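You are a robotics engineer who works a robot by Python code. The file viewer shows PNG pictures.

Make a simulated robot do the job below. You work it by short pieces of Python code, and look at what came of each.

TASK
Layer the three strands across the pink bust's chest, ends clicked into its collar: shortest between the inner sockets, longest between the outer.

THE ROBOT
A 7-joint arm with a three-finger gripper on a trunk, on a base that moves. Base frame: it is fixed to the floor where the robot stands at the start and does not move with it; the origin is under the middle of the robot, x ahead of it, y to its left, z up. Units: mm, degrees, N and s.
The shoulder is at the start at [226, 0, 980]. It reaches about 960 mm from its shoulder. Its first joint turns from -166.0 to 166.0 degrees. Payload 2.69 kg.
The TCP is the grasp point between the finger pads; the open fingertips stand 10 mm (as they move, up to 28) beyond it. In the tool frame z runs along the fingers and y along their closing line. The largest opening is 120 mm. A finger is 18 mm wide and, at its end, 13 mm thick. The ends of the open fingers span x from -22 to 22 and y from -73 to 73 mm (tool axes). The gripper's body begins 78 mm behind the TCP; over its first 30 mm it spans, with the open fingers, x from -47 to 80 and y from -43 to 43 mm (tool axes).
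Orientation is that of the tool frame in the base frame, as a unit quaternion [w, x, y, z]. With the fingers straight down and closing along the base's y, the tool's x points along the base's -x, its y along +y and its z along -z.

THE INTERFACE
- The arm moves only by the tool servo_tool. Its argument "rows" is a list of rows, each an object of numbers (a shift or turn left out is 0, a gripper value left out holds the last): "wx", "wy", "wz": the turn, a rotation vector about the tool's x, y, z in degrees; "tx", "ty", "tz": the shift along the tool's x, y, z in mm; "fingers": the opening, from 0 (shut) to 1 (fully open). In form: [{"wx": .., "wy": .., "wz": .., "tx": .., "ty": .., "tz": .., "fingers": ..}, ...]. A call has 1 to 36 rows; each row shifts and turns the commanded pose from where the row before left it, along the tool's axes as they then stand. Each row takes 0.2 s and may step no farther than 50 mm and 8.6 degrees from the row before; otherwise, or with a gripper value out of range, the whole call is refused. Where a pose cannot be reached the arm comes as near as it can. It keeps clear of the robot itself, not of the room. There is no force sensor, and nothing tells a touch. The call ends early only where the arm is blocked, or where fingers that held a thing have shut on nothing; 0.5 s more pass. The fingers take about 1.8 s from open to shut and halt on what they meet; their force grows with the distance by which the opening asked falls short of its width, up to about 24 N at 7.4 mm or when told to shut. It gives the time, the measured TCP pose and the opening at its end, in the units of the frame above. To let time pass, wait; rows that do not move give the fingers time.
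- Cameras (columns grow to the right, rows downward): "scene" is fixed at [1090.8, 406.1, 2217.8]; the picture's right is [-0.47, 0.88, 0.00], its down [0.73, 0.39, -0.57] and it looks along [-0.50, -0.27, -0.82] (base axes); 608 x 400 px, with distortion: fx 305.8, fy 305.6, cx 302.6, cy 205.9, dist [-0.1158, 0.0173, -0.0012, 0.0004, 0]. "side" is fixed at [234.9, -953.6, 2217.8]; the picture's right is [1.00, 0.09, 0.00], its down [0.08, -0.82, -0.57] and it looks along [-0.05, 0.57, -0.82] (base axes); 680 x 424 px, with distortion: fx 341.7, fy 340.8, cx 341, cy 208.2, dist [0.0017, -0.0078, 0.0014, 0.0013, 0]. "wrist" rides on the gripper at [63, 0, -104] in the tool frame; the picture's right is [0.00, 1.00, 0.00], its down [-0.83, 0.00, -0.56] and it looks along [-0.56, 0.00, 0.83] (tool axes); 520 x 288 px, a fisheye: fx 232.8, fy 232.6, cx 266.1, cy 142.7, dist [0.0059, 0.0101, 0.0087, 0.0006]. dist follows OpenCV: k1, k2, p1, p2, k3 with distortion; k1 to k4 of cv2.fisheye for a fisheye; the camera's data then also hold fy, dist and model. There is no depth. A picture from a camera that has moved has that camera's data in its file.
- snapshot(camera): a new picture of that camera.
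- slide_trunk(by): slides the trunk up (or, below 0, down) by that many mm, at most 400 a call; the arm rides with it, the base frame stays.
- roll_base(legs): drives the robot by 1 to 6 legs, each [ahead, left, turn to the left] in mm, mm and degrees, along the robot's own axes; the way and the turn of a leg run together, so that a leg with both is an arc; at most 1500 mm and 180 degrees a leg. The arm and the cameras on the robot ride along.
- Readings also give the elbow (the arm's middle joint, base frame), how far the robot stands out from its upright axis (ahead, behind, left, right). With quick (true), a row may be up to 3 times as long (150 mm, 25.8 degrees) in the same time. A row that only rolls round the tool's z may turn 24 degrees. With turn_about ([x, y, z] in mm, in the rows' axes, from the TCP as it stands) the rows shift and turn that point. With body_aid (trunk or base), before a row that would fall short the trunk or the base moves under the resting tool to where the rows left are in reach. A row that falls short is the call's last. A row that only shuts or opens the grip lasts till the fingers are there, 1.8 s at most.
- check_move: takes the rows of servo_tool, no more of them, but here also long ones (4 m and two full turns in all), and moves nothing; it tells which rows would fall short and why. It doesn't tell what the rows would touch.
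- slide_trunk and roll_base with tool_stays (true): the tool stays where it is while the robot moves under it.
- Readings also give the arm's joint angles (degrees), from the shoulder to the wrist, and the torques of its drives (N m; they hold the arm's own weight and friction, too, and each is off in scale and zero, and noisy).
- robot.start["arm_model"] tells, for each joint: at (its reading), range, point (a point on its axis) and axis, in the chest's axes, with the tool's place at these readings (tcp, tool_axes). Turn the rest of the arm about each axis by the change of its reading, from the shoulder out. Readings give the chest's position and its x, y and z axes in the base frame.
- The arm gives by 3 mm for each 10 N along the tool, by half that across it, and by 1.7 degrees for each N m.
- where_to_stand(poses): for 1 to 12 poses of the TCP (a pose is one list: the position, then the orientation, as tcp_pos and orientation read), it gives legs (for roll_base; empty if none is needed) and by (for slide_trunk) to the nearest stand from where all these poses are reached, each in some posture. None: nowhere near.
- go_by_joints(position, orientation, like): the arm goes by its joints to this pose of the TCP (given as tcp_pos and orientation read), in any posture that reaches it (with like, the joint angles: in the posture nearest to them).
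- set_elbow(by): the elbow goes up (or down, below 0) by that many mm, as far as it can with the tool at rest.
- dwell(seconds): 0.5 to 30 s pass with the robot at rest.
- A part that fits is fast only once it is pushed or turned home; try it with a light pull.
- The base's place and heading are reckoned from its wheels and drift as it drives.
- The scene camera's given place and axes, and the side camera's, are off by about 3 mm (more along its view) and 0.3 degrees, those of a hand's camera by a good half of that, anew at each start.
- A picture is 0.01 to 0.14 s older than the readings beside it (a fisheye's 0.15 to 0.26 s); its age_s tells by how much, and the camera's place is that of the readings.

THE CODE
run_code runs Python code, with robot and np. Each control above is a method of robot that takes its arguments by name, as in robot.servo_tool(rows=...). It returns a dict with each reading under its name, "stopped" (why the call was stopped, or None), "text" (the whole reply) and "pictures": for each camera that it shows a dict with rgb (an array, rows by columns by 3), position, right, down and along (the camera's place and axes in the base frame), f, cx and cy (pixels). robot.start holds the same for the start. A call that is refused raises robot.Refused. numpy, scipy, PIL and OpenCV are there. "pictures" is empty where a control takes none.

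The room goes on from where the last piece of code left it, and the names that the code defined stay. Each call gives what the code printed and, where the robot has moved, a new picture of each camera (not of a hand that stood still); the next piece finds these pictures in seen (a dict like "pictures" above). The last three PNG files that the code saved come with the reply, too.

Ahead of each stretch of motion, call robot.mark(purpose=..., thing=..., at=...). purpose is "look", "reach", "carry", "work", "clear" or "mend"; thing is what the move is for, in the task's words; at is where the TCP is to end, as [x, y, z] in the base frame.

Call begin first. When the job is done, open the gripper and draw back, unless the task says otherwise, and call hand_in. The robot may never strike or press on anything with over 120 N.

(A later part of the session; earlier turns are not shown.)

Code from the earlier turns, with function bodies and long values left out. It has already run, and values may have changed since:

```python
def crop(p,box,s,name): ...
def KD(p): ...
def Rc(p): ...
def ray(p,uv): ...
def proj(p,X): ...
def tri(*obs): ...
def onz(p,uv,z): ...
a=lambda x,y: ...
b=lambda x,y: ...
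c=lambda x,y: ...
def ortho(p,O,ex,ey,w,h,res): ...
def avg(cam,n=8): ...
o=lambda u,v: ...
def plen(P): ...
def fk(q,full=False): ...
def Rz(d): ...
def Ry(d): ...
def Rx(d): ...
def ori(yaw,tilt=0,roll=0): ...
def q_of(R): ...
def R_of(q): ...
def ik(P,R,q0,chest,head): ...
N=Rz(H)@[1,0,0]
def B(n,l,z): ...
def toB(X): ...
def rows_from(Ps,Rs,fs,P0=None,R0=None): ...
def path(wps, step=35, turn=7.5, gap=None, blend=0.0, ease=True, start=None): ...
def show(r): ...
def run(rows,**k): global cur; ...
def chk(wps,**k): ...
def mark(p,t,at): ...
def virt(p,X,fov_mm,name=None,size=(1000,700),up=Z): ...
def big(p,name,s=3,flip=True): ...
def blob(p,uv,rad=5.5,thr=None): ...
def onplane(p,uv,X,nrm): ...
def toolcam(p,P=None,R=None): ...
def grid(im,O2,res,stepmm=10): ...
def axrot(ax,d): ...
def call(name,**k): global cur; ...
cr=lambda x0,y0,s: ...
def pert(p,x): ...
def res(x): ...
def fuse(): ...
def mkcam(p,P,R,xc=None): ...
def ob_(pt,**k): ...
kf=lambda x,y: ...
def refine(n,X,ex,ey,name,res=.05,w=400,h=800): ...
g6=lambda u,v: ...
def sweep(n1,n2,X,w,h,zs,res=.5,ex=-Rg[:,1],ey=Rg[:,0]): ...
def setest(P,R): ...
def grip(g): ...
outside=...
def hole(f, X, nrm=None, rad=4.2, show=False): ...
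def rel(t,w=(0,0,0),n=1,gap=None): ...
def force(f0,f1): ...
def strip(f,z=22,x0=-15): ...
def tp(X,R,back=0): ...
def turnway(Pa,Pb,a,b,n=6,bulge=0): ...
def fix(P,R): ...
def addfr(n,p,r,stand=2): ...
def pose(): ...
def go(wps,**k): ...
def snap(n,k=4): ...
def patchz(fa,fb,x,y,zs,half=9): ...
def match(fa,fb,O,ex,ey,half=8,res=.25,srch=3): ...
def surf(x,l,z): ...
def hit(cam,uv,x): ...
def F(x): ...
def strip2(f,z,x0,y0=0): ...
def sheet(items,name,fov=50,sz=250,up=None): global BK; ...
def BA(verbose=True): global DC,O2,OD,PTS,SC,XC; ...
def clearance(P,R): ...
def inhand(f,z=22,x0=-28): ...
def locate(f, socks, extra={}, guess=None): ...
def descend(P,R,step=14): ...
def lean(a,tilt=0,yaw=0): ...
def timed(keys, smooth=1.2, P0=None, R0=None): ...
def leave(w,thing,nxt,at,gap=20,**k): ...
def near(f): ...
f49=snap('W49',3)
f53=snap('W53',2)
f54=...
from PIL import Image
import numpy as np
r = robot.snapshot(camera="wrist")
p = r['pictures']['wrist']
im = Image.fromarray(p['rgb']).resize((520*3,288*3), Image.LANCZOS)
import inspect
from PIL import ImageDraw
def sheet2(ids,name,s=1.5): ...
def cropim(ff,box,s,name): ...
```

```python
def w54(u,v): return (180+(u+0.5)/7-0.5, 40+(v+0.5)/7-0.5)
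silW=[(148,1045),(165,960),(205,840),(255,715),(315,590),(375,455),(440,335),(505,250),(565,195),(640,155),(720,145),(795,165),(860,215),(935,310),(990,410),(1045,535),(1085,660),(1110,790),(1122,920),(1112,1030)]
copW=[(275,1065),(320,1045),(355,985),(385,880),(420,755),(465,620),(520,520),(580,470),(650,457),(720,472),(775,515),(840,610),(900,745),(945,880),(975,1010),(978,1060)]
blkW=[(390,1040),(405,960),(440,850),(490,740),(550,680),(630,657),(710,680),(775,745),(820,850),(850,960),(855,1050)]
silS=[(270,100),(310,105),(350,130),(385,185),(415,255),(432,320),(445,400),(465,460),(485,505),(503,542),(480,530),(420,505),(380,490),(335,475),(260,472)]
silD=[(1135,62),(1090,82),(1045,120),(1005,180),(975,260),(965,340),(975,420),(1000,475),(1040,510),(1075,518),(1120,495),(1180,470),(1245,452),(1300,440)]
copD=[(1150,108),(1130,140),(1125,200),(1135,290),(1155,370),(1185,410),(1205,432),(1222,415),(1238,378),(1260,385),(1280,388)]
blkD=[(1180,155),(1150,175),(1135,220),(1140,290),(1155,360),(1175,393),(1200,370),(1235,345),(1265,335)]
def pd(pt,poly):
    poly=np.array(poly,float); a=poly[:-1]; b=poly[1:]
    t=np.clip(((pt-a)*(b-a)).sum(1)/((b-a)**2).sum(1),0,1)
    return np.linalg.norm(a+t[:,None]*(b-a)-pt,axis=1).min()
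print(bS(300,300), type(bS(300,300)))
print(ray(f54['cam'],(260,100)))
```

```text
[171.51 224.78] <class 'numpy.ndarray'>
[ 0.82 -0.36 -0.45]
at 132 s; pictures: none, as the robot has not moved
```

```python
cam=f54['cam']; C=np.array(cam['position'])
def recon(Wp,views,nr=(-150,-15)):
    out=[]
    for uv in Wp:
        d=ray(cam,w54(*uv))
        best=[]
        for nn in np.arange(nr[0],nr[1],1.0):
            t=(nn-toB(C)[0])/(d@N)
            X=C+t*d
            e=sum(pd(np.array(proj(cx,X)).ravel(),[bf(*p) for p in poly])**2 for cx,bf,poly in views)
            best.append((e,toB(X)))
        e,X=min(best,key=lambda z:z[0]); out.append(X); print(np.round(X),round(np.sqrt(e),2))
    out=np.array(out); print('len',np.linalg.norm(np.diff(out,axis=0),axis=1).sum()); return out
print('silver'); SIL=recon(silW,[(Sx,bS,silS),(Dx,bD,silD)])
print('copper'); COP=recon(copW,[(Dx,bD,copD)],(-80,-28))
print('black'); BLK=recon(blkW,[(Dx,bD,blkD)],(-80,-28))
```

```text
silver
[ -27.  -85. 1056.] 0.32
[ -55.  -76. 1043.] 0.02
[ -67.  -67. 1024.] 0.34
[ -75.  -57. 1004.] 0.3
[-81. -48. 984.] 0.12
[-86. -38. 962.] 0.2
[-89. -28. 941.] 0.03
[-94. -17. 927.] 0.4
[-70.  -7. 899.] 0.64
[-105.    6.  914.] 0.35
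[-109.   19.  915.] 0.39
[-111.   31.  920.] 0.11
[-112.   41.  930.] 0.15
[-110.   52.  947.] 0.23
[-106.   61.  962.] 0.11
[-100.   70.  981.] 0.14
[-91.  77. 999.] 0.06
[ -80.   84. 1018.] 0.27
[ -63.   90. 1037.] 0.19
[ -42.   94. 1054.] 0.1
len 447.3674446409217
copper
[ -29.  -60. 1059.] 0.04
[ -62.  -46. 1057.] 0.13
[ -59.  -41. 1047.] 0.03
[ -31.  -40. 1024.] 0.02
[ -46.  -33. 1003.] 0.05
[-34. -26. 973.] 0.01
[-31. -16. 950.] 0.04
[-30.  -4. 939.] 0.03
[-33.  10. 937.] 0.0
[-37.  24. 942.] 0.05
[-37.  35. 951.] 0.12
[-37.  47. 971.] 0.02
[-36.  57. 998.] 0.1
[ -33.   65. 1024.] 0.07
[ -29.   71. 1048.] 0.35
[ -29.   72. 1058.] 1.22
len 343.46202969389896
black
[ -32.  -38. 1054.] 0.01
[ -41.  -35. 1040.] 0.02
[ -46.  -29. 1021.] 0.06
[ -47.  -20. 1001.] 0.0
[-36.  -9. 986.] 0.03
[-45.   6. 984.] 0.05
[-42.  21. 987.] 0.05
[ -41.   33. 1000.] 0.07
[ -39.   41. 1019.] 0.03
[ -34.   47. 1039.] 0.01
[ -29.   48. 1055.] 0.44
len 191.08352012328203
at 132 s; pictures: none, as the robot has not moved
```

Request:
hand_in()

```text
Handed in.
```

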